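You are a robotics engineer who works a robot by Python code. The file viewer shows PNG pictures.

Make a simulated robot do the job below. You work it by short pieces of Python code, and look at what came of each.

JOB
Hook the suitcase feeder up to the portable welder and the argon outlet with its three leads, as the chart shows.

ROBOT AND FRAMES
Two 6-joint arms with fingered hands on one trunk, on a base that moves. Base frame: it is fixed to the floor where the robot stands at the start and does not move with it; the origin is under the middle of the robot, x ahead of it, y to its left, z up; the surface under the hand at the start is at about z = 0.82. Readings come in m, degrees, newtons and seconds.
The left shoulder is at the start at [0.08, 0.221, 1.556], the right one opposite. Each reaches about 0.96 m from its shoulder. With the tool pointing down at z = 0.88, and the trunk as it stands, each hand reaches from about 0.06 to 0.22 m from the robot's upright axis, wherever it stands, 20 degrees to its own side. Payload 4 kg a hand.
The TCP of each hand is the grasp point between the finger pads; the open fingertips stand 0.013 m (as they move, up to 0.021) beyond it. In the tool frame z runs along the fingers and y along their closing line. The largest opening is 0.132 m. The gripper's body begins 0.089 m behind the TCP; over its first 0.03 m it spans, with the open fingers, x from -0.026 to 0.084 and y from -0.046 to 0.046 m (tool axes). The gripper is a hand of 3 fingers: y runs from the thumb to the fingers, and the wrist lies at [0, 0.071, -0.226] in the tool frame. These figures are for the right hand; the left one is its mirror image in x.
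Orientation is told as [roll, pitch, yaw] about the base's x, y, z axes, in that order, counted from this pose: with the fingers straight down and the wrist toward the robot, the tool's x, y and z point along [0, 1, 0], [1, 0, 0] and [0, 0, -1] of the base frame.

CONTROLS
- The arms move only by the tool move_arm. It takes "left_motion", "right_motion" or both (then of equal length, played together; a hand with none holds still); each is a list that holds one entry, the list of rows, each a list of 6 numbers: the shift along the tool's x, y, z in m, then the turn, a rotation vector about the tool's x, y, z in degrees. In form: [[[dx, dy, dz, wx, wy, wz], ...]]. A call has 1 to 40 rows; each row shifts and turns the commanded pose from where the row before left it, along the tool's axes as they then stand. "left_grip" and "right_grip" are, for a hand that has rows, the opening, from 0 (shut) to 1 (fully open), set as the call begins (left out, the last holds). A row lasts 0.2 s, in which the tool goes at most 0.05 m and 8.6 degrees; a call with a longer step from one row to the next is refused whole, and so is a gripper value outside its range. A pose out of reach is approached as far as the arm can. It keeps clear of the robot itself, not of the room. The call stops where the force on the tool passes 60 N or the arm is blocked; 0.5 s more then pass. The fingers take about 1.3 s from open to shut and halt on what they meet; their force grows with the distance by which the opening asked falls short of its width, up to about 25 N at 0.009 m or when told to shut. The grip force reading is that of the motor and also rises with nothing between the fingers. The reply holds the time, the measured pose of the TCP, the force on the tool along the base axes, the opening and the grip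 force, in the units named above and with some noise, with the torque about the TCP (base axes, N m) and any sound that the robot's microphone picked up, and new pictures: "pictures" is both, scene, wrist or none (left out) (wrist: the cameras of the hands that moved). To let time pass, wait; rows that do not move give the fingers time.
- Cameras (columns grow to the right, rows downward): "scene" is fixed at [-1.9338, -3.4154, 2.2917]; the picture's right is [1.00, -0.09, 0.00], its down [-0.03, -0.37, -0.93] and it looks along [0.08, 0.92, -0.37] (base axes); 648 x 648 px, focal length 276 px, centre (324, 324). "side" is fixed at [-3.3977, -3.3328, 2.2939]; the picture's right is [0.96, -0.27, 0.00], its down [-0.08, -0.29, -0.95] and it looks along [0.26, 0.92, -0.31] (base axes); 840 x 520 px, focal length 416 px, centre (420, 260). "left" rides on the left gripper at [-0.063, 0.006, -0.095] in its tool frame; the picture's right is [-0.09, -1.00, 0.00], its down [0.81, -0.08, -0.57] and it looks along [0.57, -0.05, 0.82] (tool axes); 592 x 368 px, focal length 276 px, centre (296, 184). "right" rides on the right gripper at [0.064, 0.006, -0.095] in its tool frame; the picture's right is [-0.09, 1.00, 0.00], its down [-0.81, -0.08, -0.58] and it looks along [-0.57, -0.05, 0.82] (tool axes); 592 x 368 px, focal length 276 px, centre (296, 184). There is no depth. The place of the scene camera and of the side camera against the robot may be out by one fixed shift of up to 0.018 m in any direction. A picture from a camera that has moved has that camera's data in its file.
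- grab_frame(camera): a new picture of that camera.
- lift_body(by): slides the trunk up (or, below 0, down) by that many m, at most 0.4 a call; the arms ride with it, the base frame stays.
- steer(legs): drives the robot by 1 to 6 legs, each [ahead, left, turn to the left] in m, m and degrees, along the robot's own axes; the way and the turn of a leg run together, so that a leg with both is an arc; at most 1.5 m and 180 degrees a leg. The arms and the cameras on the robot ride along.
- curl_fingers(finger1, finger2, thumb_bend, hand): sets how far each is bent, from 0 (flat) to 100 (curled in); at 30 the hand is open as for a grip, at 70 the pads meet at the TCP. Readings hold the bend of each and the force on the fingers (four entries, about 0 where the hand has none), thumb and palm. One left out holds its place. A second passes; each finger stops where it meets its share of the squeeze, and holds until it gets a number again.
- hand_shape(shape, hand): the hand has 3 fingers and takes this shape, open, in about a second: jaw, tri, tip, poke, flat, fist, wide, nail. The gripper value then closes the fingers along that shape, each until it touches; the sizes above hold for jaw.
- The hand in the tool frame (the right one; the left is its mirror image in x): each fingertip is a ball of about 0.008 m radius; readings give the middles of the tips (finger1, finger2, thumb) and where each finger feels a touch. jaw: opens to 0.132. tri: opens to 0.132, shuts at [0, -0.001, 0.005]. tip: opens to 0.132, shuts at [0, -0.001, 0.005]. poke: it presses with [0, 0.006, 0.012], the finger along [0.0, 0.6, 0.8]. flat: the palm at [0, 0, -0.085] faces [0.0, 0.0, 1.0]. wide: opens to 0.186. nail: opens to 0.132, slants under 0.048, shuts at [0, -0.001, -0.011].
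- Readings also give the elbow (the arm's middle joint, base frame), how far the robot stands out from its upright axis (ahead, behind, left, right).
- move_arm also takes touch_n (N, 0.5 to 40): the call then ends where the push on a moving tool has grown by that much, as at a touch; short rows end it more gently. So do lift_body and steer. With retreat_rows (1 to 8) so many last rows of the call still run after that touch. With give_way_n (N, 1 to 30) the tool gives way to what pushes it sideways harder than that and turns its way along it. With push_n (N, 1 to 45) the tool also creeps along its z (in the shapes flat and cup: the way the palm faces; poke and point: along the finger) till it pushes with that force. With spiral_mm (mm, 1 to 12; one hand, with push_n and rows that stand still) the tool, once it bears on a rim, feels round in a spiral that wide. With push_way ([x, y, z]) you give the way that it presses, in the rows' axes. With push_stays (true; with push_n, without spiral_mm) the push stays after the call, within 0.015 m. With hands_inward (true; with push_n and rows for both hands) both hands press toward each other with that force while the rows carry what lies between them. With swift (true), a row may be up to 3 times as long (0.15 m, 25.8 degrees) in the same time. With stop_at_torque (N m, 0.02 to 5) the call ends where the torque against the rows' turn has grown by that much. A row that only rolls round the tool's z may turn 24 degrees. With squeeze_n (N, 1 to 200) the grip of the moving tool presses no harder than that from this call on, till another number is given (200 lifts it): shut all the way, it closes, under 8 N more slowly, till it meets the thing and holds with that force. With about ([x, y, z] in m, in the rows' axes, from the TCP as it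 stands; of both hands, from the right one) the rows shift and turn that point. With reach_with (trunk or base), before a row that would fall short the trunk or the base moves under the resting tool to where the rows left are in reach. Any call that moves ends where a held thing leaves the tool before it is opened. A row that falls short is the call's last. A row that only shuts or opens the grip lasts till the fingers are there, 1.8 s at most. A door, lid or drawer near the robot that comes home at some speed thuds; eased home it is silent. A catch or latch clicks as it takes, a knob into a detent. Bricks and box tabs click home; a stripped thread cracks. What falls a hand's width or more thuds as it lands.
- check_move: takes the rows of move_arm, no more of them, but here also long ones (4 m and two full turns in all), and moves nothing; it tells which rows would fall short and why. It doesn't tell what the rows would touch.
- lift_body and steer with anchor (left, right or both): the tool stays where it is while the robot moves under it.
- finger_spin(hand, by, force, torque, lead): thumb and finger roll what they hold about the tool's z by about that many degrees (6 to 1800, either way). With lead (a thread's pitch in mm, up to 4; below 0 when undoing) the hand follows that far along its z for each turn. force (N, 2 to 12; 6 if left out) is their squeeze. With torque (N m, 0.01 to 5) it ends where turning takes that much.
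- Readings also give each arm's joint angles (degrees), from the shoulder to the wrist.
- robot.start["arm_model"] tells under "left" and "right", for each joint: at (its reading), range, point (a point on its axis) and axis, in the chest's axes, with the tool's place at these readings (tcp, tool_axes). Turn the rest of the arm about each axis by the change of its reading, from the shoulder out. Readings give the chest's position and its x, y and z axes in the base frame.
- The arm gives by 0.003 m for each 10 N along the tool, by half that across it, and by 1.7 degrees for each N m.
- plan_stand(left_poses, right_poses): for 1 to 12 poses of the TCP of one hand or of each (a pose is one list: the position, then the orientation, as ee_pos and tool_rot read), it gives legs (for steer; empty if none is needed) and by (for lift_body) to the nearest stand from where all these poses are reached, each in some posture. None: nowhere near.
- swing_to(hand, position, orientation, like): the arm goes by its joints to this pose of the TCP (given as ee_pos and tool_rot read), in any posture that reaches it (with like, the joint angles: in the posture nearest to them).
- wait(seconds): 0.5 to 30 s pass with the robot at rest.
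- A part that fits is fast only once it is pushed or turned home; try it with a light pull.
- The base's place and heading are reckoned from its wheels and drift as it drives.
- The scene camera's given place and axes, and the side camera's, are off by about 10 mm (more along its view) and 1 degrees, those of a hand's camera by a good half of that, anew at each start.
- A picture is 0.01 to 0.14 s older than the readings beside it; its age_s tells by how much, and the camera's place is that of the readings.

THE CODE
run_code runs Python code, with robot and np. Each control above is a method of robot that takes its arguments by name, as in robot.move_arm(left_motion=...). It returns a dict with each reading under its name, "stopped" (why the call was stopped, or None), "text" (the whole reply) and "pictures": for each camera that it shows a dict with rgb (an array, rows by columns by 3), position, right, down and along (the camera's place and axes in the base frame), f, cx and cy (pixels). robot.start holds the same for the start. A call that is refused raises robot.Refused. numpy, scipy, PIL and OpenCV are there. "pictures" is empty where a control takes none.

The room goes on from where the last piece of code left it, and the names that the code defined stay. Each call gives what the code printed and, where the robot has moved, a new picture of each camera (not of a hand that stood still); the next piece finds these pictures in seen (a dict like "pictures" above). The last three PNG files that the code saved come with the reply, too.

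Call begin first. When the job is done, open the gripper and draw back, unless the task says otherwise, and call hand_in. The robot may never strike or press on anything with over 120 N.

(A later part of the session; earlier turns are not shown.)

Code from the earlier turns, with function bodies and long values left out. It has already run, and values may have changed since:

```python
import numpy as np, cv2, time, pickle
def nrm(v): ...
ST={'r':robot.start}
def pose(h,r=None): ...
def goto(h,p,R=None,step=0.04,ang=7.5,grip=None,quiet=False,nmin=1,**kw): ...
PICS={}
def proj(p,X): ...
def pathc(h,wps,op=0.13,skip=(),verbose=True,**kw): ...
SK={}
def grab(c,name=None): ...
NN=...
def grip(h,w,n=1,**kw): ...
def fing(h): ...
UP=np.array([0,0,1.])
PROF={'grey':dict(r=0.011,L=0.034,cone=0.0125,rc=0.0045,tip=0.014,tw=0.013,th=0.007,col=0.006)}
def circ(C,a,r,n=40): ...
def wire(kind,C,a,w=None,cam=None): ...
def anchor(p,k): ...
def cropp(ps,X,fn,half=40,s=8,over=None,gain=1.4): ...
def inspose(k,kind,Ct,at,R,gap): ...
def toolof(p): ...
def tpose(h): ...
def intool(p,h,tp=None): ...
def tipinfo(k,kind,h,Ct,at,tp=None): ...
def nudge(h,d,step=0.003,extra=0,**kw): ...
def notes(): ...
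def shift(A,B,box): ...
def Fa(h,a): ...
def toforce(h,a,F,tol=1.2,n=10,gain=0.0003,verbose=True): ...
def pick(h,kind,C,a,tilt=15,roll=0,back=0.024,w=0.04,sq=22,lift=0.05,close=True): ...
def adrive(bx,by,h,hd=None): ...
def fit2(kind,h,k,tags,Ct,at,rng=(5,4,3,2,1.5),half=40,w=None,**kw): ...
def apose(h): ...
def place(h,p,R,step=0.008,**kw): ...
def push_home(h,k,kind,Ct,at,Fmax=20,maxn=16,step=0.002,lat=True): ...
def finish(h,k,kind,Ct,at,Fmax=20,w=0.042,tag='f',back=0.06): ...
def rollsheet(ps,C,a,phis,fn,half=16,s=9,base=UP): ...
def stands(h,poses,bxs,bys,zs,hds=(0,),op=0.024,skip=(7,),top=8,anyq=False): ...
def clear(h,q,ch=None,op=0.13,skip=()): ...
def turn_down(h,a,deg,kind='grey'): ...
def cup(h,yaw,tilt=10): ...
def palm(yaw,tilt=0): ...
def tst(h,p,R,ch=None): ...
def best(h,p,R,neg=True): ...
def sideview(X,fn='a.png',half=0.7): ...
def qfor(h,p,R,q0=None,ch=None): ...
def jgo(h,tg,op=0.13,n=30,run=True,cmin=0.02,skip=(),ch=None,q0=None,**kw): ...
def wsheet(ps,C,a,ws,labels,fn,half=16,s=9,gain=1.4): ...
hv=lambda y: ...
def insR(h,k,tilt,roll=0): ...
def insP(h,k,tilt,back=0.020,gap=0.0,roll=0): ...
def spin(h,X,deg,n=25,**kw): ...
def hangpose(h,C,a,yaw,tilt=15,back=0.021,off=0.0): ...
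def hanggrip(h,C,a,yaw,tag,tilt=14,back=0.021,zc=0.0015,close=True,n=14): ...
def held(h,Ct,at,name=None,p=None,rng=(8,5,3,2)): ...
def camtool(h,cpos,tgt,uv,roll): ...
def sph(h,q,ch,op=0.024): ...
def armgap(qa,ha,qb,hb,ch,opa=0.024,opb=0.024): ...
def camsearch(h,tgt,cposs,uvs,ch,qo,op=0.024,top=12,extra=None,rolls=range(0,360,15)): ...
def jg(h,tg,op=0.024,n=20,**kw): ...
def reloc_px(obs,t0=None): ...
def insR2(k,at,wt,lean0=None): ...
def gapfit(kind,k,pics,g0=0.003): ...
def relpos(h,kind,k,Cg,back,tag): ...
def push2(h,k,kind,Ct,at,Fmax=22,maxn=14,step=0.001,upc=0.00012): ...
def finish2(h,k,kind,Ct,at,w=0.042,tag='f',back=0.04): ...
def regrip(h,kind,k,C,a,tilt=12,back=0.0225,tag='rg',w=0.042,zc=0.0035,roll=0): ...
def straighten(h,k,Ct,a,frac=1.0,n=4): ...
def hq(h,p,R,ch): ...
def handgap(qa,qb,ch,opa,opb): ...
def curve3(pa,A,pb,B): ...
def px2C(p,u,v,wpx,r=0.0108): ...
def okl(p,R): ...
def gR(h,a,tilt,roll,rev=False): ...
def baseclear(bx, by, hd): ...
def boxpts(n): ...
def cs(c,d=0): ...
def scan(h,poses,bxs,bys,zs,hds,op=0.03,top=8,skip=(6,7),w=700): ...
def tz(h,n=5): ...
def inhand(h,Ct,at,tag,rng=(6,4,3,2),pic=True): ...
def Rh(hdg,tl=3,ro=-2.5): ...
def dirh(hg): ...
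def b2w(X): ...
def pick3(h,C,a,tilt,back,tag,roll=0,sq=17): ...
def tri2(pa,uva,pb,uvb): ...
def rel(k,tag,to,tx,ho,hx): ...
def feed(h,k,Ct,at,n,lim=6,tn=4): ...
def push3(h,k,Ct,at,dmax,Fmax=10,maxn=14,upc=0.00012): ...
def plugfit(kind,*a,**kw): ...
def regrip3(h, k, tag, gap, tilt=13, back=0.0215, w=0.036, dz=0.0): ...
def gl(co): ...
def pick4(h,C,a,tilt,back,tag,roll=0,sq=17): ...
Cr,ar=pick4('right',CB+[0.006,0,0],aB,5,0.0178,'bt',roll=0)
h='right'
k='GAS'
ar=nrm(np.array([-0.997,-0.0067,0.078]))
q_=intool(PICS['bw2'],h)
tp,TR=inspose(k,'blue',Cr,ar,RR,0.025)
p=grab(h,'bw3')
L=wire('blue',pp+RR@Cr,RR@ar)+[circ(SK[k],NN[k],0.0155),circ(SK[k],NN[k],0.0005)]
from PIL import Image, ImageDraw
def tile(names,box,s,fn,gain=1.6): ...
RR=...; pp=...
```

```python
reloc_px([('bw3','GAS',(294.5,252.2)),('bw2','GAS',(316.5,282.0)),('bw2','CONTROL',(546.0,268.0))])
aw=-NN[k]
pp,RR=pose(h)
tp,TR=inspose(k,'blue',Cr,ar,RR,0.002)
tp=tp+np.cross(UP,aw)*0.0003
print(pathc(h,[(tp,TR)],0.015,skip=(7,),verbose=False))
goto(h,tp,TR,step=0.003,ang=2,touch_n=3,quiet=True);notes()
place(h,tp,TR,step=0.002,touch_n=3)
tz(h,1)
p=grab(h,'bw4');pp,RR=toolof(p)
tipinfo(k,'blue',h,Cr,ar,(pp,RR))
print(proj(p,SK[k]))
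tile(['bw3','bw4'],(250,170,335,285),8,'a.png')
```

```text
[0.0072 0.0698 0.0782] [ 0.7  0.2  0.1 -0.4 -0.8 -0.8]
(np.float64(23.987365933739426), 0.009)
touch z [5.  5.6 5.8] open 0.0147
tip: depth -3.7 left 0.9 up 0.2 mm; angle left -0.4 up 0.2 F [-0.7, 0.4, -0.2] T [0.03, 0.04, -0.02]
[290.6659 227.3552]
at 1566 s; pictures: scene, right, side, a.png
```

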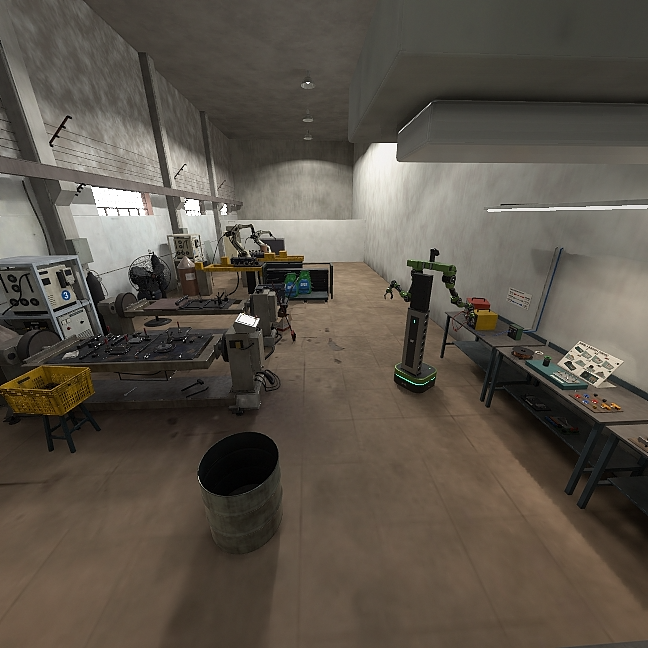

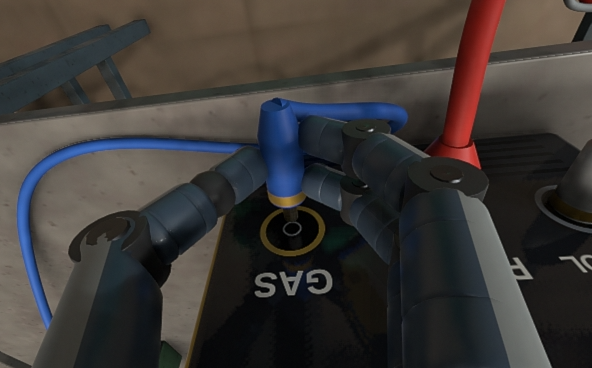

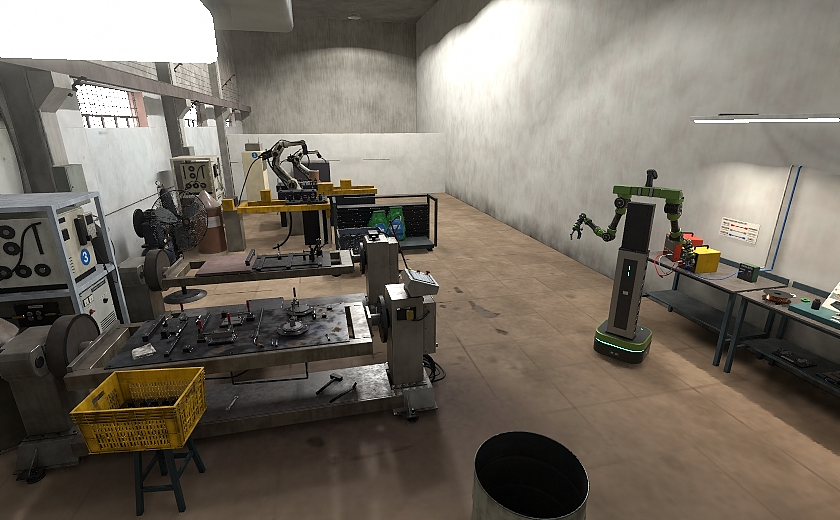

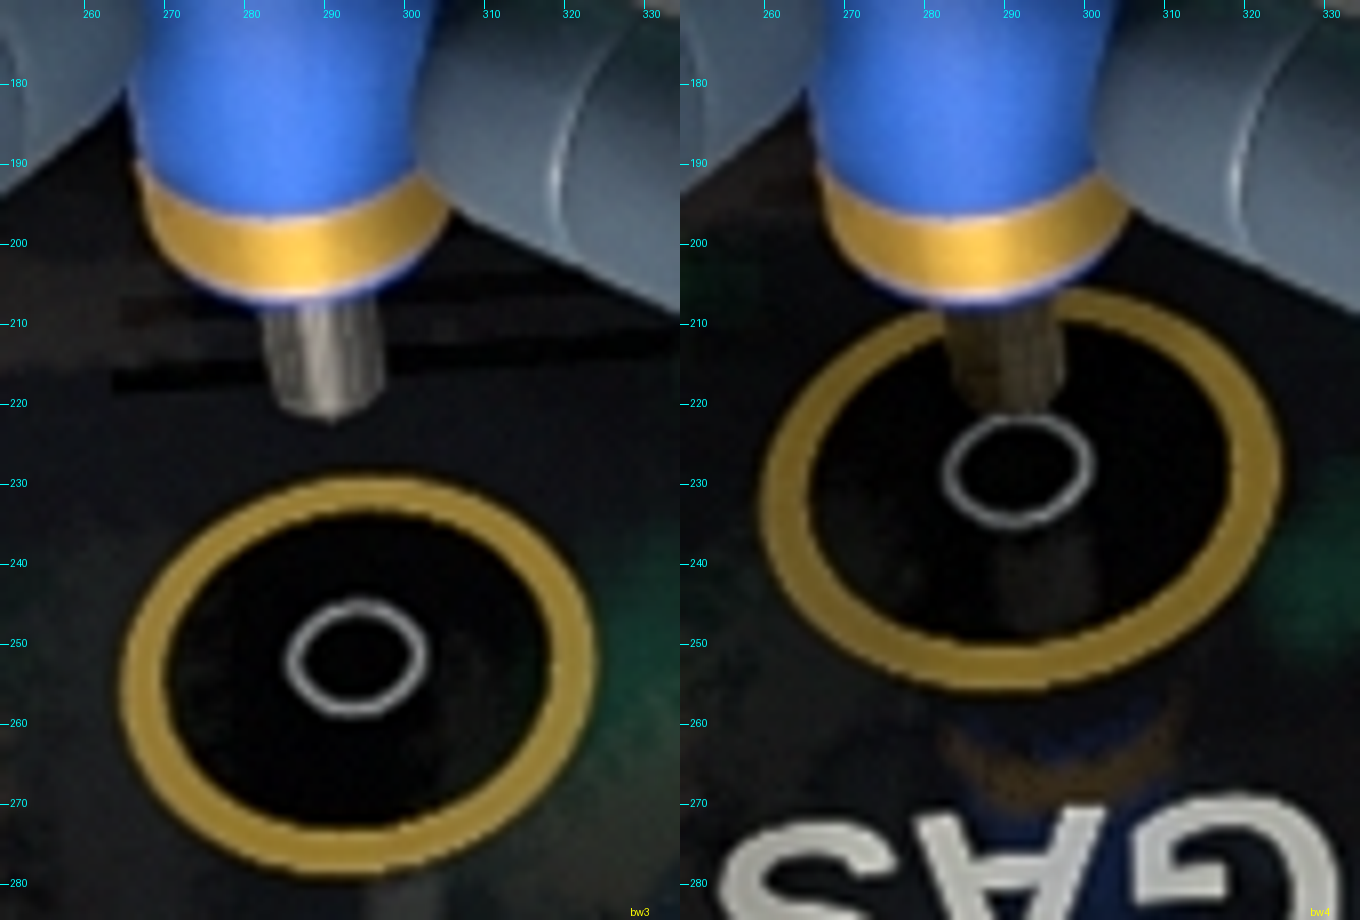

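```python
feed(h,k,Cr,ar,8)
tz(h,1)
p=grab(h,'bw5');pp,RR=toolof(p)
tipinfo(k,'blue',h,Cr,ar,(pp,RR))
tile(['bw4','bw5'],(250,170,335,285),8,'a.png')
```

```text
tip: depth -2.9 left -1.1 up 2.1 mm; angle left -0.4 up 0.3 F [0.2, 0.2, -0.5] T [0.03, 0.01, 0.01]
tip: depth -1.1 left -1.3 up 0.2 mm; angle left -0.4 up 0.3 F [-0.4, 0.4, -0.4] T [0.0, 0.02, 0.0]
tip: depth 1.8 left -1.6 up -0.4 mm; angle left -0.4 up 0.3 F [-0.3, -0.4, -0.3] T [0.0, 0.05, 0.02]
tip: depth 2.1 left -1.5 up -0.1 mm; angle left -0.4 up 0.2 F [-1.1, 0.5, -0.3] T [0.07, 0.01, -0.01]
tip: depth 1.6 left -0.2 up 0.9 mm; angle left -0.4 up 0.2 F [-0.1, 0.3, 0.6] T [0.01, 0.03, 0.04]
tip: depth 3.3 left -1.6 up 0.1 mm; angle left -0.4 up 0.3 F [-0.3, -0.4, 0.1] T [0.04, -0.01, 0.03]
tip: depth 2.7 left -1.9 up -0.0 mm; angle left -0.4 up 0.3 F [-1.4, 0.9, 0.8] T [0.0, 0.0, 0.02]
tip: depth 4.2 left -0.7 up 1.2 mm; angle left -0.3 up 0.3 F [-0.7, -0.3, 0.3] T [0.01, -0.02, -0.02]
touch z [4.6 5.9 5. ] open 0.0147
tip: depth 4.2 left -0.7 up 1.2 mm; angle left -0.3 up 0.3 F [-0.5, 0.5, -0.6] T [0.0, 0.0, -0.01]
at 1575 s; pictures: scene, right, side, a.png
```

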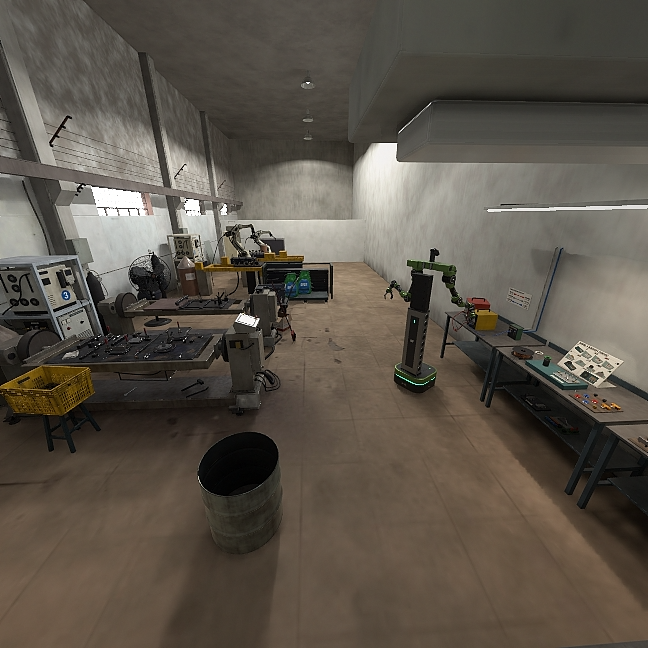

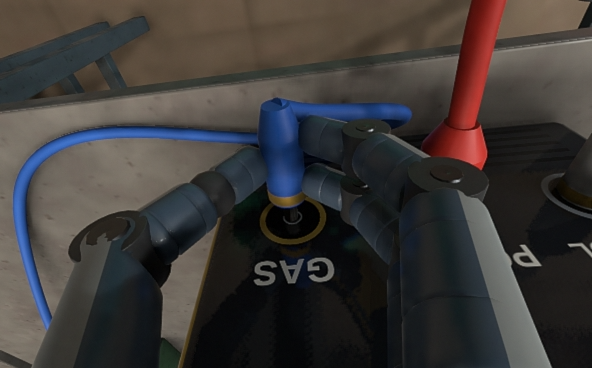

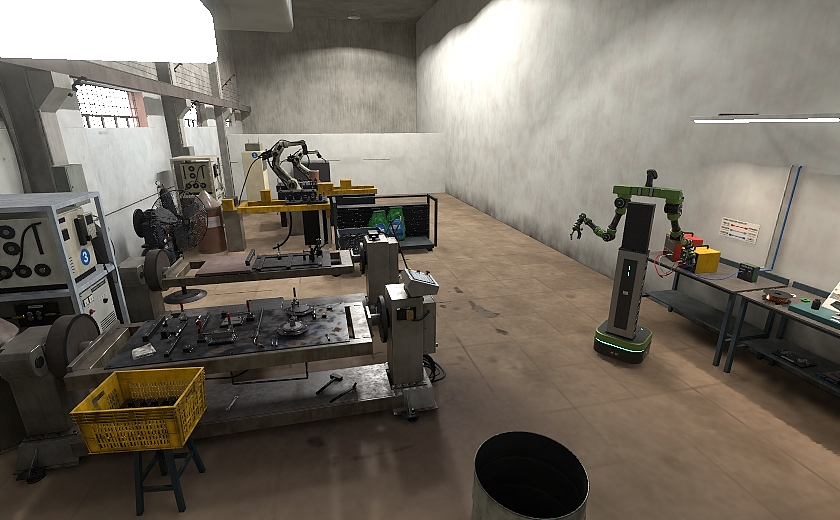

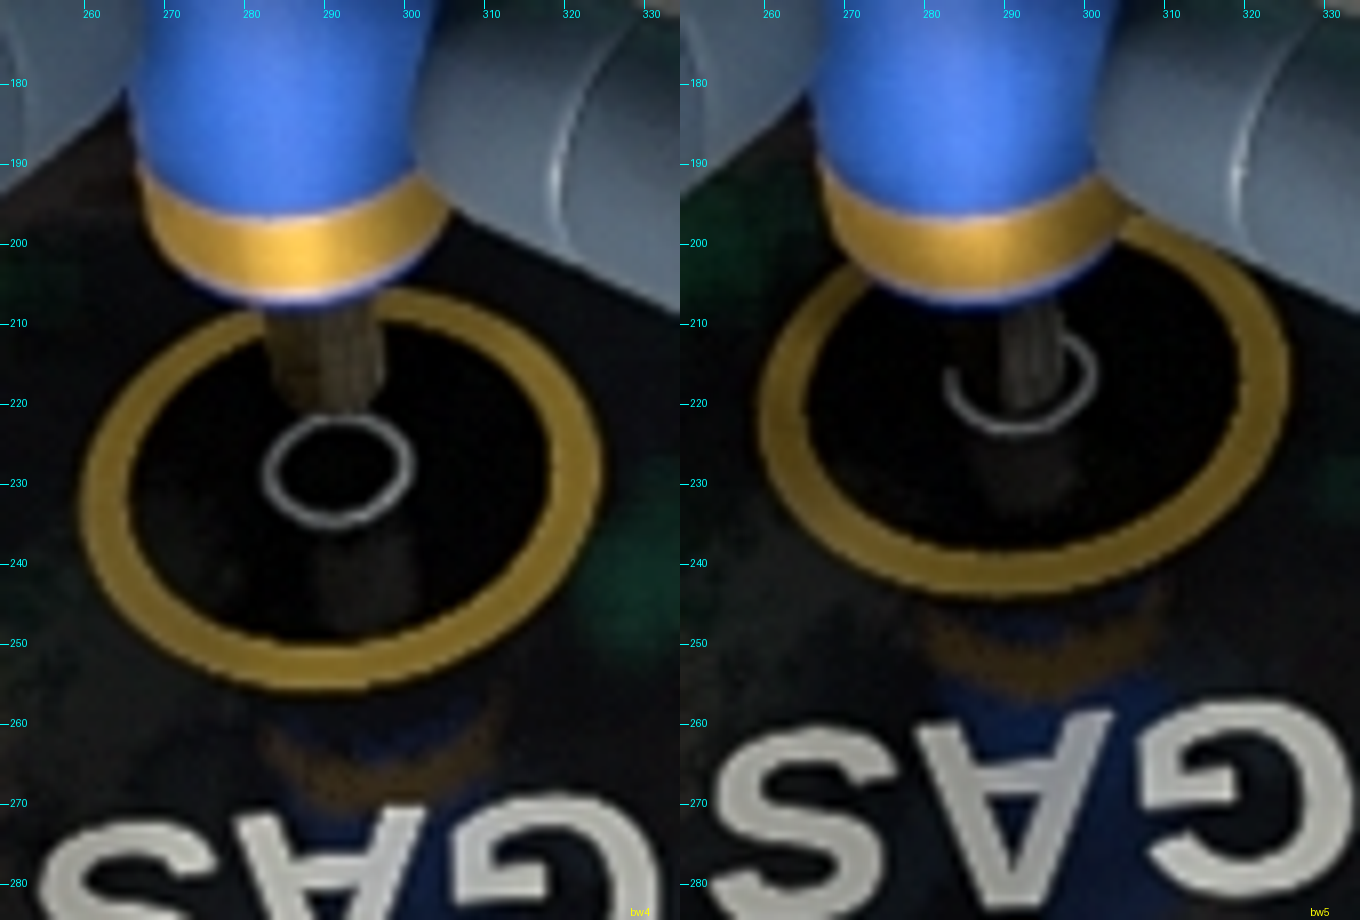

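```python
lf=np.cross(UP,aw)
nudge(h,lf*0.0007,step=0.001,extra=2);notes()
feed(h,k,Cr,ar,4)
tz(h,1)
p=grab(h,'bw6');pp,RR=toolof(p)
tipinfo(k,'blue',h,Cr,ar,(pp,RR))
tile(['bw5','bw6'],(250,170,335,285),8,'a.png')
```

```text
tip: depth 4.9 left 0.0 up 1.1 mm; angle left -0.4 up 0.3 F [0.0, -0.9, 1.3] T [-0.03, 0.01, 0.01]
tip: depth 6.6 left 0.3 up 2.0 mm; angle left -0.4 up 0.3 F [-2.9, 0.4, 0.3] T [0.01, 0.0, -0.02]
tip: depth 6.8 left 0.4 up 1.7 mm; angle left -0.4 up 0.3 F [-1.8, -0.3, 0.2] T [0.0, -0.01, -0.01]
tip: depth 7.5 left -1.2 up 2.7 mm; angle left -0.4 up 0.2 F [-3.3, 0.0, 1.1] T [0.02, 0.02, -0.02]
touch z [5.  5.8 5. ] open 0.0146
tip: depth 7.5 left -1.1 up 2.7 mm; angle left -0.4 up 0.2 F [-2.4, -0.2, 0.6] T [0.0, 0.01, -0.02]
at 1580 s; pictures: scene, right, side, a.png
```

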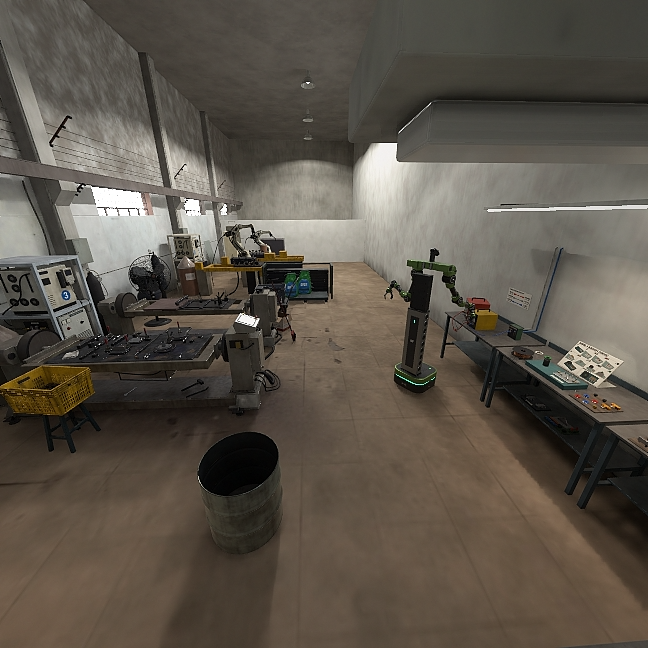

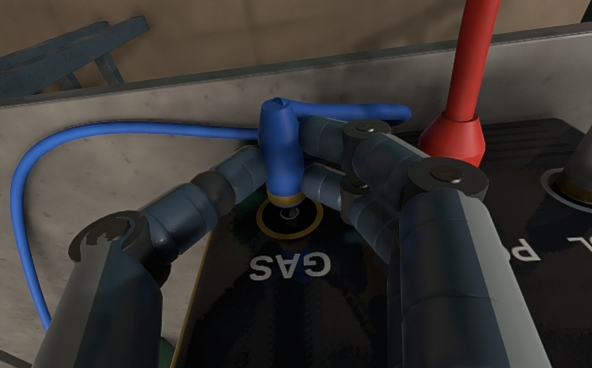

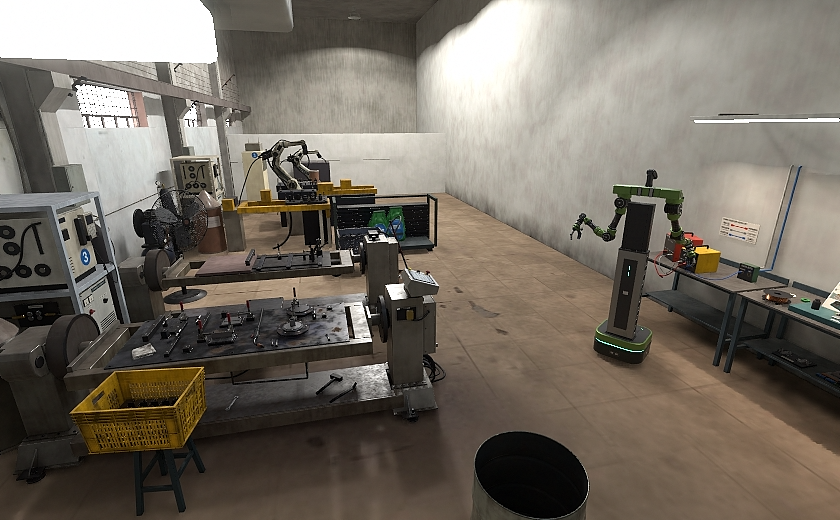

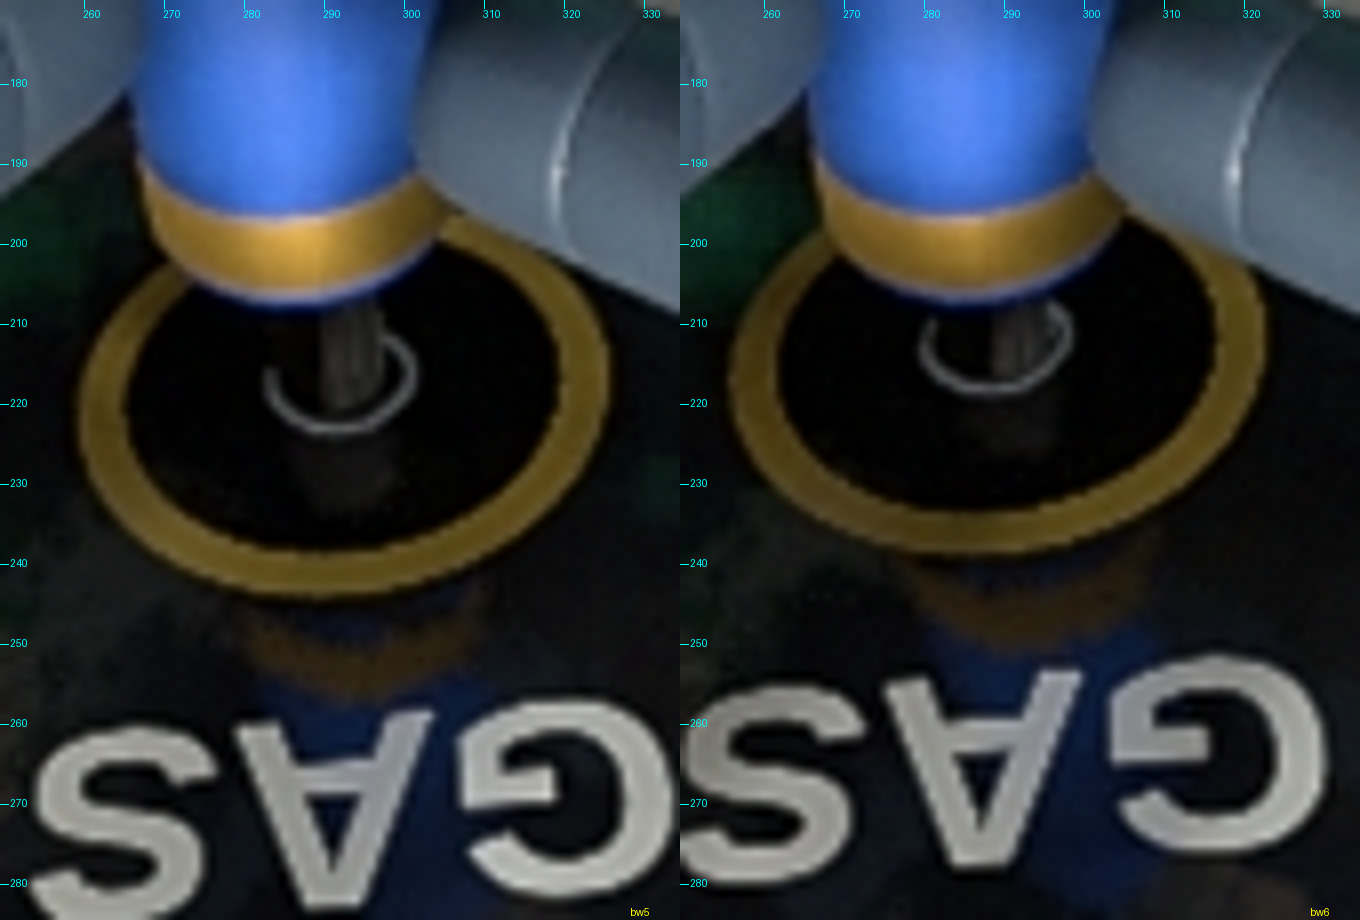

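```python
for i in range(7):
    s=push2(h,k,'blue',Cr,ar,Fmax=9,maxn=1,upc=0.00003)
    T=ST['r'][h+'_ft_torque']
    pp,RR=tpose(h);d=(pp+RR@(Cr+ar*PROF['blue']['tip'])-SK[k])@aw
    if s!='n' or d>0.0125 or abs(T[1])>0.15: break
print(s,d)
p=grab(h,'bw7');pp,RR=toolof(p)
tile(['q3o','bw7'],(250,170,335,285),8,'a.png')
```

```text
tip: depth 7.4 left -0.3 up 2.1 mm; angle left -0.5 up 0.2 F [-4.0, -0.9, 1.6] T [0.0, -0.01, -0.03]
     Fa 4.0 touch z [0.0044, 0.0055, 0.0048] gf 16.9 [7.5, 8.1]
tip: depth 7.6 left 0.1 up 2.0 mm; angle left -0.5 up 0.2 F [-5.8, -0.5, 0.1] T [0.03, 0.0, 0.01]
     Fa 5.8 touch z [0.0051, 0.0066, 0.0054] gf 16.8 [7.5, 8.1]
tip: depth 7.7 left 0.1 up 2.0 mm; angle left -0.5 up 0.2 F [-5.9, -0.1, 0.4] T [0.0, 0.06, -0.02]
     Fa 5.9 touch z [0.0054, 0.0059, 0.0056] gf 16.7 [7.5, 8.0]
tip: depth 11.1 left 0.1 up 1.6 mm; angle left -0.5 up 0.3 F [-4.5, -0.4, 1.2] T [0.02, 0.0, -0.03]
     Fa 4.5 touch z [0.0051, 0.0057, 0.0046] gf 16.4 [7.2, 8.6]
tip: depth 11.9 left 0.2 up 0.7 mm; angle left -0.5 up 0.3 F [-3.8, -1.3, 0.6] T [0.05, -0.01, -0.03]
     Fa 3.8 touch z [0.0054, 0.0058, 0.0048] gf 16.5 [7.4, 8.1]
tip: depth 12.1 left 0.3 up 1.0 mm; angle left -0.5 up 0.2 F [-3.4, -1.6, 0.1] T [-0.02, -0.01, -0.06]
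     Fa 3.4 touch z [0.0054, 0.0064, 0.0044] gf 16.5 [7.5, 7.9]
tip: depth 14.0 left -0.6 up 3.2 mm; angle left -0.4 up 0.2 F [-6.4, -1.4, 0.1] T [0.02, 0.08, -0.07]
     Fa 6.4 touch z [0.0049, 0.0059, 0.0051] gf 17.2 [7.5, 7.8]
n 0.013978273113175203
at 1587 s; pictures: scene, right, side, a.png
```

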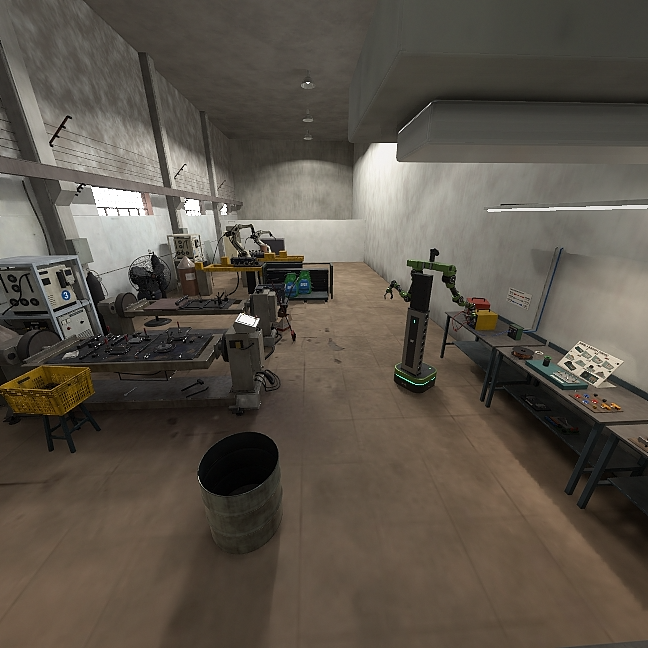

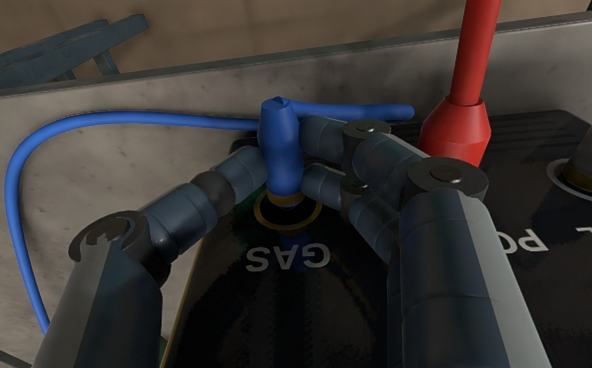

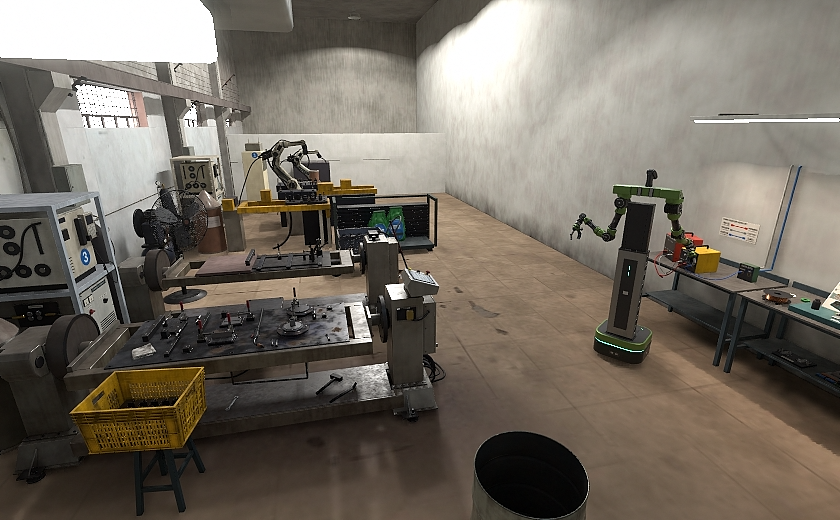

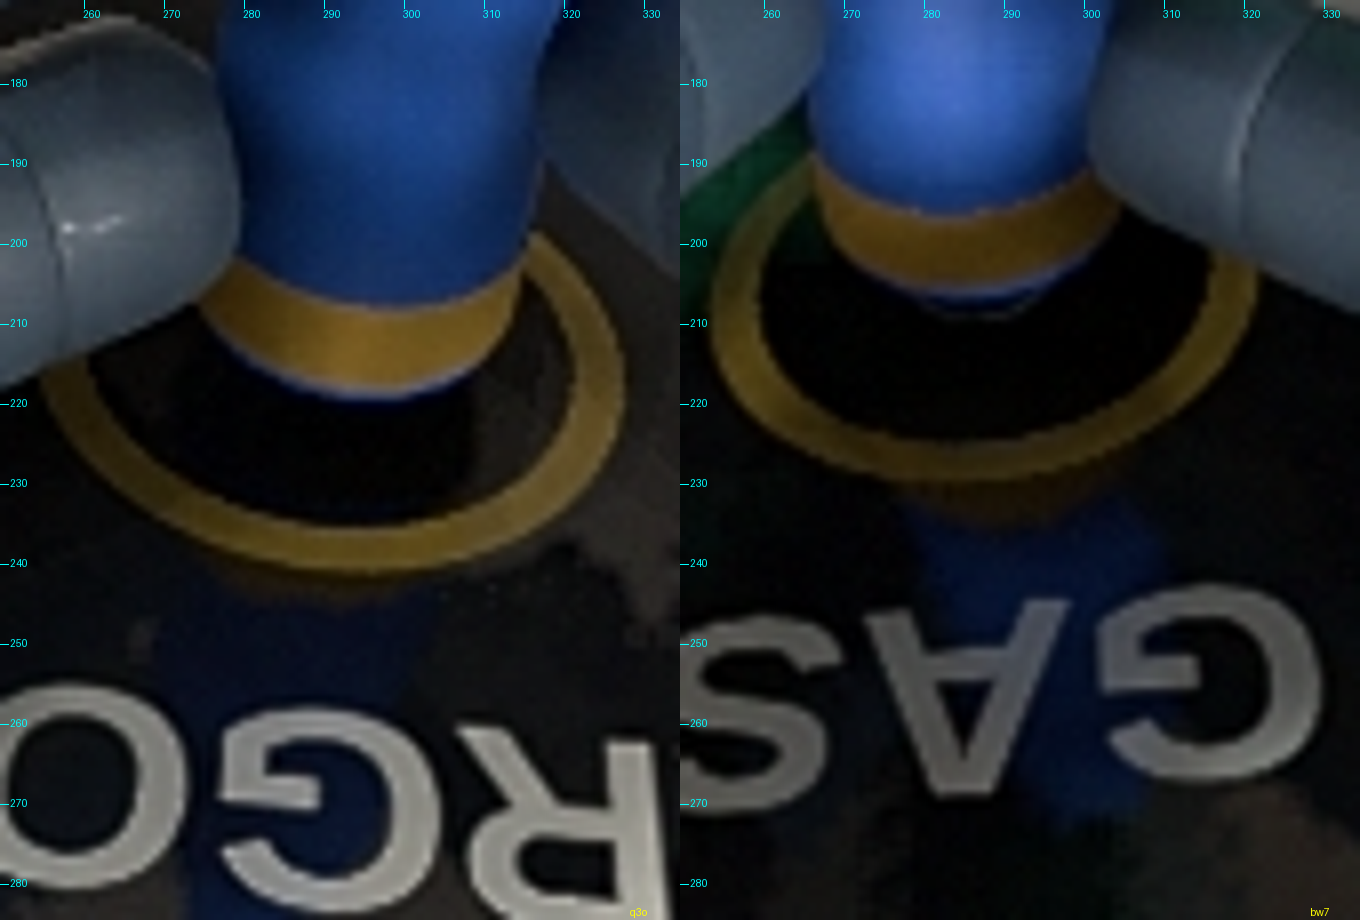

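```python
nudge(h,-lf*0.0004,step=0.001,extra=4);notes()
print(ST['r']['right_mean force'],ST['r']['right_ft_torque'])
for i in range(2):
    s=push2(h,k,'blue',Cr,ar,Fmax=9,maxn=1,upc=0.00003)
    T=ST['r'][h+'_ft_torque'];print(ST['r'].get('right_mean force'))
    if s!='n' or abs(T[1])>0.15: break
p=grab(h,'bw8');pp,RR=toolof(p)
tile(['q3o','bw8'],(250,170,335,285),8,'a.png')
```

```text
[-6.29, -1.06, 0.33] [0.0, 0.01, -0.04]
tip: depth 13.6 left 0.4 up 2.1 mm; angle left -0.3 up 0.1 F [-7.5, -0.6, -1.0] T [0.01, 0.03, 0.03]
     Fa 7.5 touch z [0.0048, 0.0065, 0.0051] gf 17.2 [7.6, 8.4]
[-7.33, -0.3, 0.24]
tip: depth 14.0 left 0.3 up 1.6 mm; angle left -0.3 up 0.1 F [-9.4, 0.2, 1.0] T [-0.02, 0.0, 0.05]
     Fa 9.4 touch z [0.0049, 0.0062, 0.0054] gf 17.6 [7.2, 9.2]
[-8.31, 0.05, 0.81]
at 1591 s; pictures: scene, side, a.png
```

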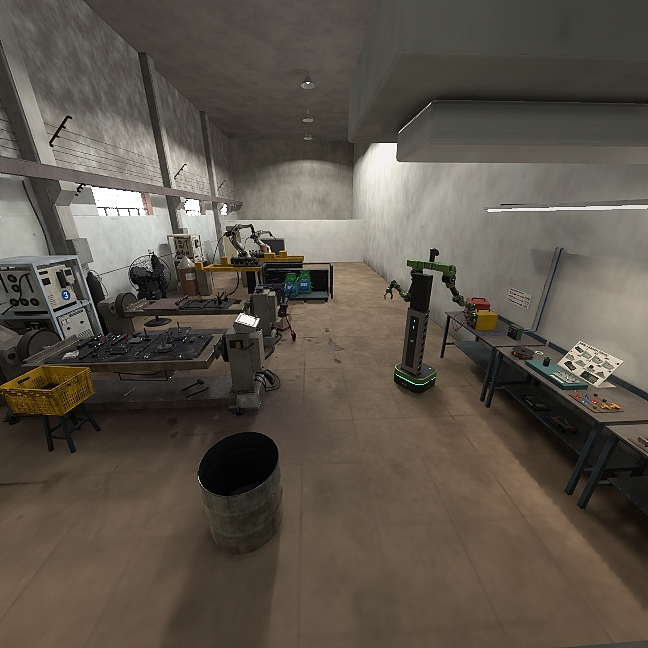

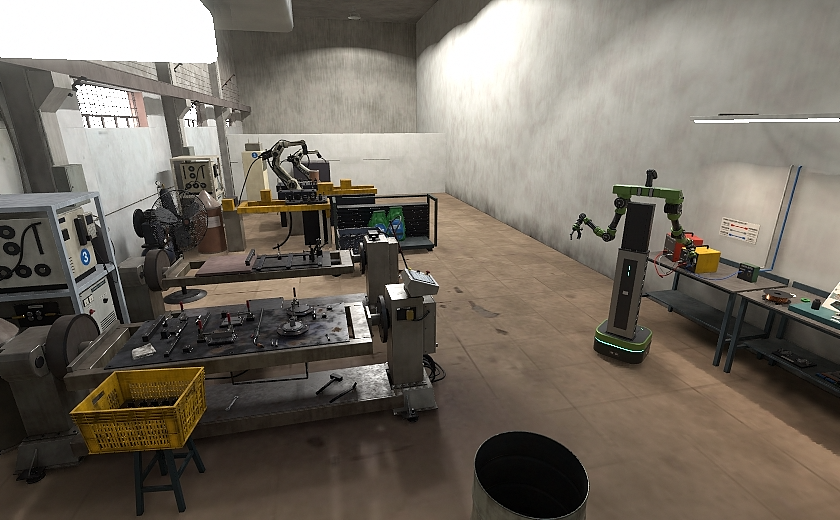

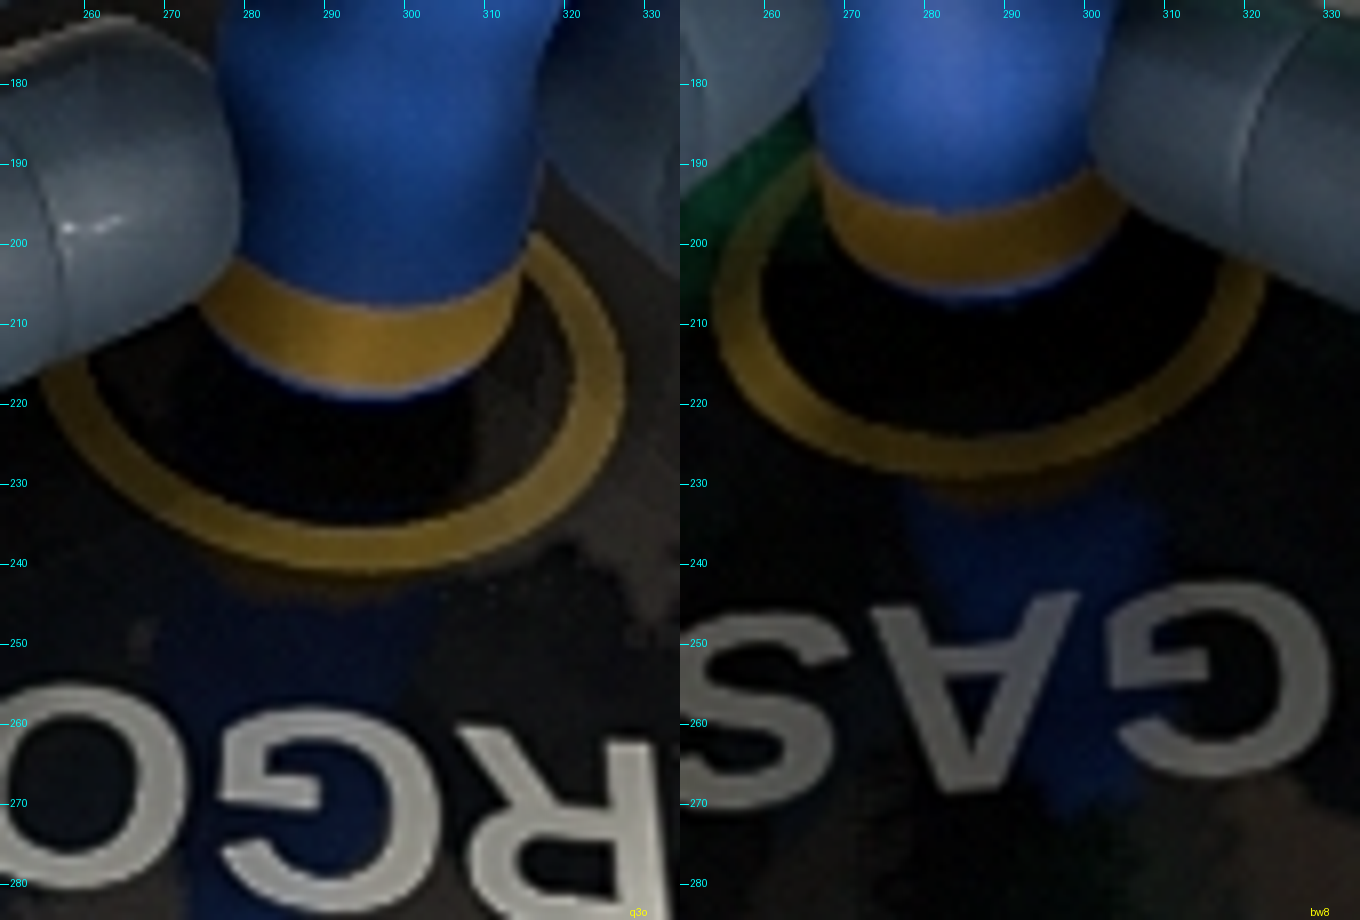

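```python
toforce(h,aw,0.5,tol=1.2)
p=grab(h,'bw9');pp,RR=toolof(p);Cw0=pp+RR@Cr;print('C-SK',np.round((Cw0-SK[k])*1e3,1))
grip(h,0.022,squeeze_n=200);grip(h,0.036);fing(h)
pp,RR=pose(h);goto(h,pp-RR[:,2]*0.018-aw*0.006,step=0.005,touch_n=4,quiet=True);notes()
p=grab(h,'bx0')
tile(['bw9','bx0'],(200,60,400,290),3,'a.png')
print(ST['r']['right_contact_force'])
```

```text
F 4.6 [-4.6, -1.1, -0.1]
  F -0.6 [0.6, -1.6, 0.9]
C-SK [-4.8  0.7  2.6]
right jaw open 0.0354 bend [59.0, 59.0, 60.0] tips [[0.0123, 0.026, 0.0042], [-0.0122, 0.0262, 0.0045], [0.0002, -0.0278, 0.0049]] ff [0.0, 0.0, 0.1, 0.0, 0.0, 0.0] gf 0.0
[0.0, -0.1, 0.4]
at 1596 s; pictures: scene, right, side, a.png
```

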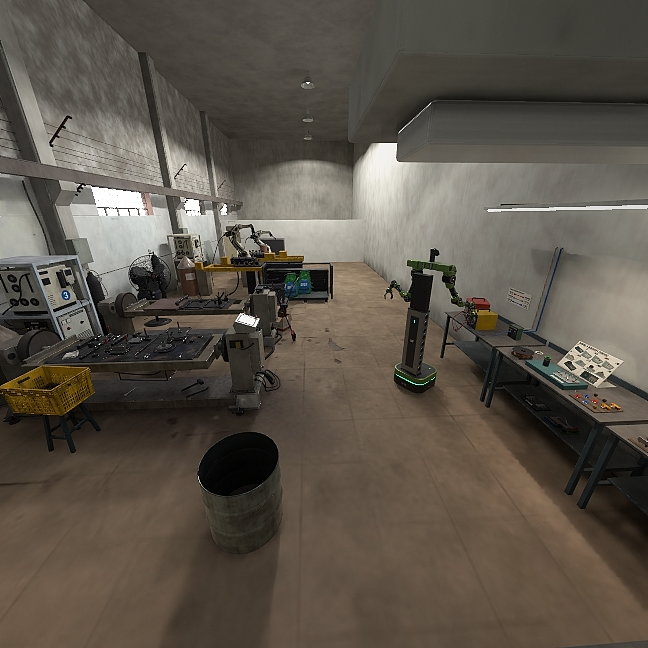

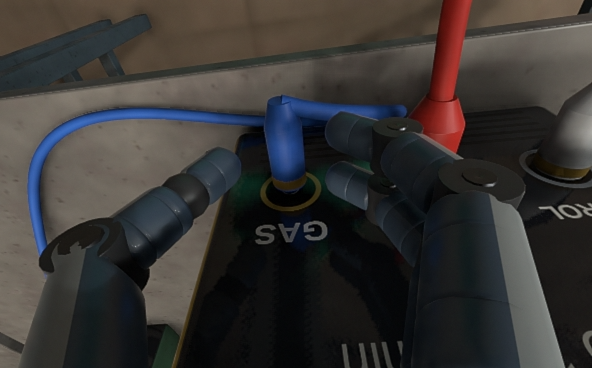

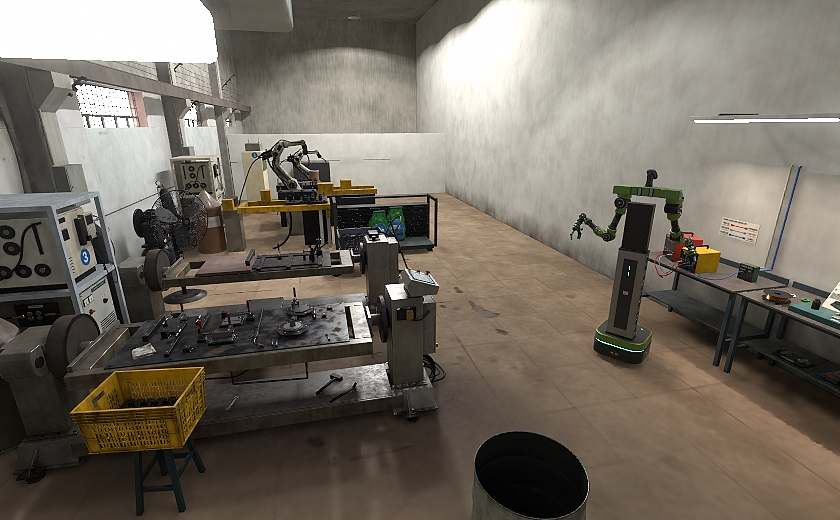

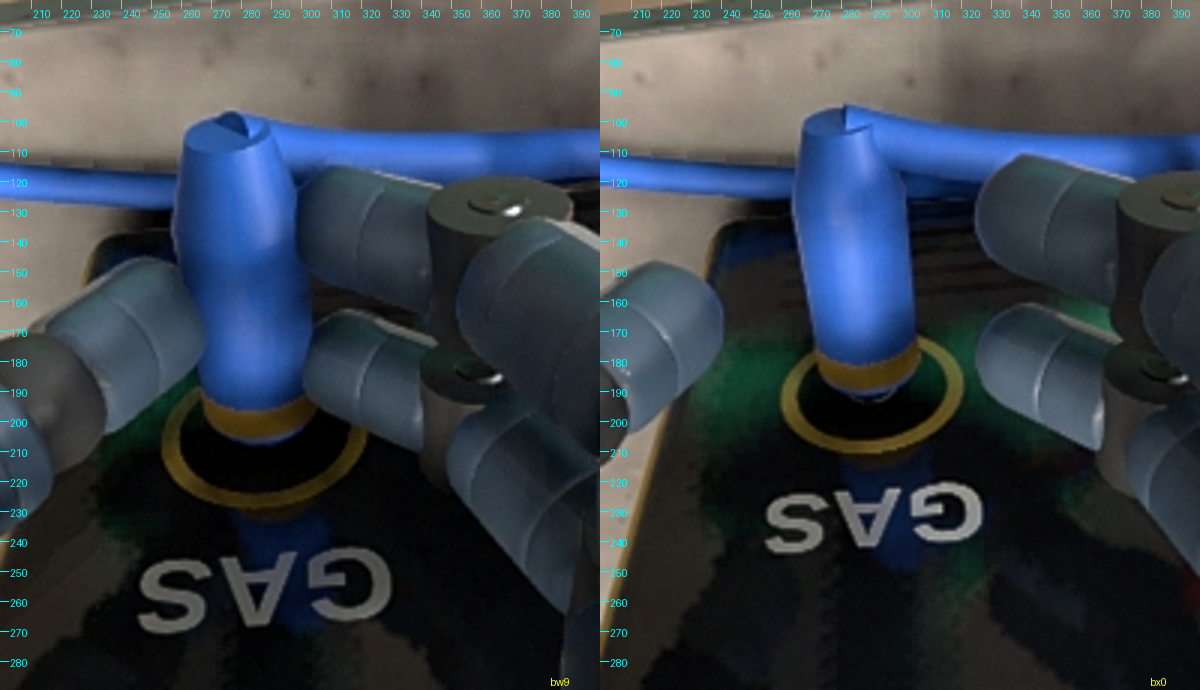

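```python
Cr,ar=regrip3(h,k,'bx',0.005,tilt=13,back=0.0205,dz=0.001)
print(Cr,ar)
fing(h)
p=grab(h,'bx2')
tile(['bw9','bx2'],(200,60,400,290),3,'a.png')
```

```text
C-SK [-5.1 -0.5  1. ]
(np.float64(24.48363820572135), 0.008)
off [-4.2  1.2  0.1]
off [-1.1  0.1  1.6]
touch z [5.7 7.2 4.9] open 0.014
[0.0, 2.4, 0.5]
[-0.0192 -0.0009  0.0101] [-0.9739 -0.028   0.2252]
right jaw open 0.014 bend [68.0, 68.0, 63.0] tips [[0.0125, 0.0112, 0.006], [-0.0122, 0.0126, 0.0048], [0.0001, -0.019, 0.0029]] ff [2.5, 4.0, 0.0, 0.1, 5.7, 0.0] gf 8.3
    right_touch [[0.0094, 0.0049, 0.0054], [-0.0116, 0.0058, 0.0076], [0.0005, -0.0121, 0.0048]]
at 1604 s; pictures: scene, right, side, a.png
```

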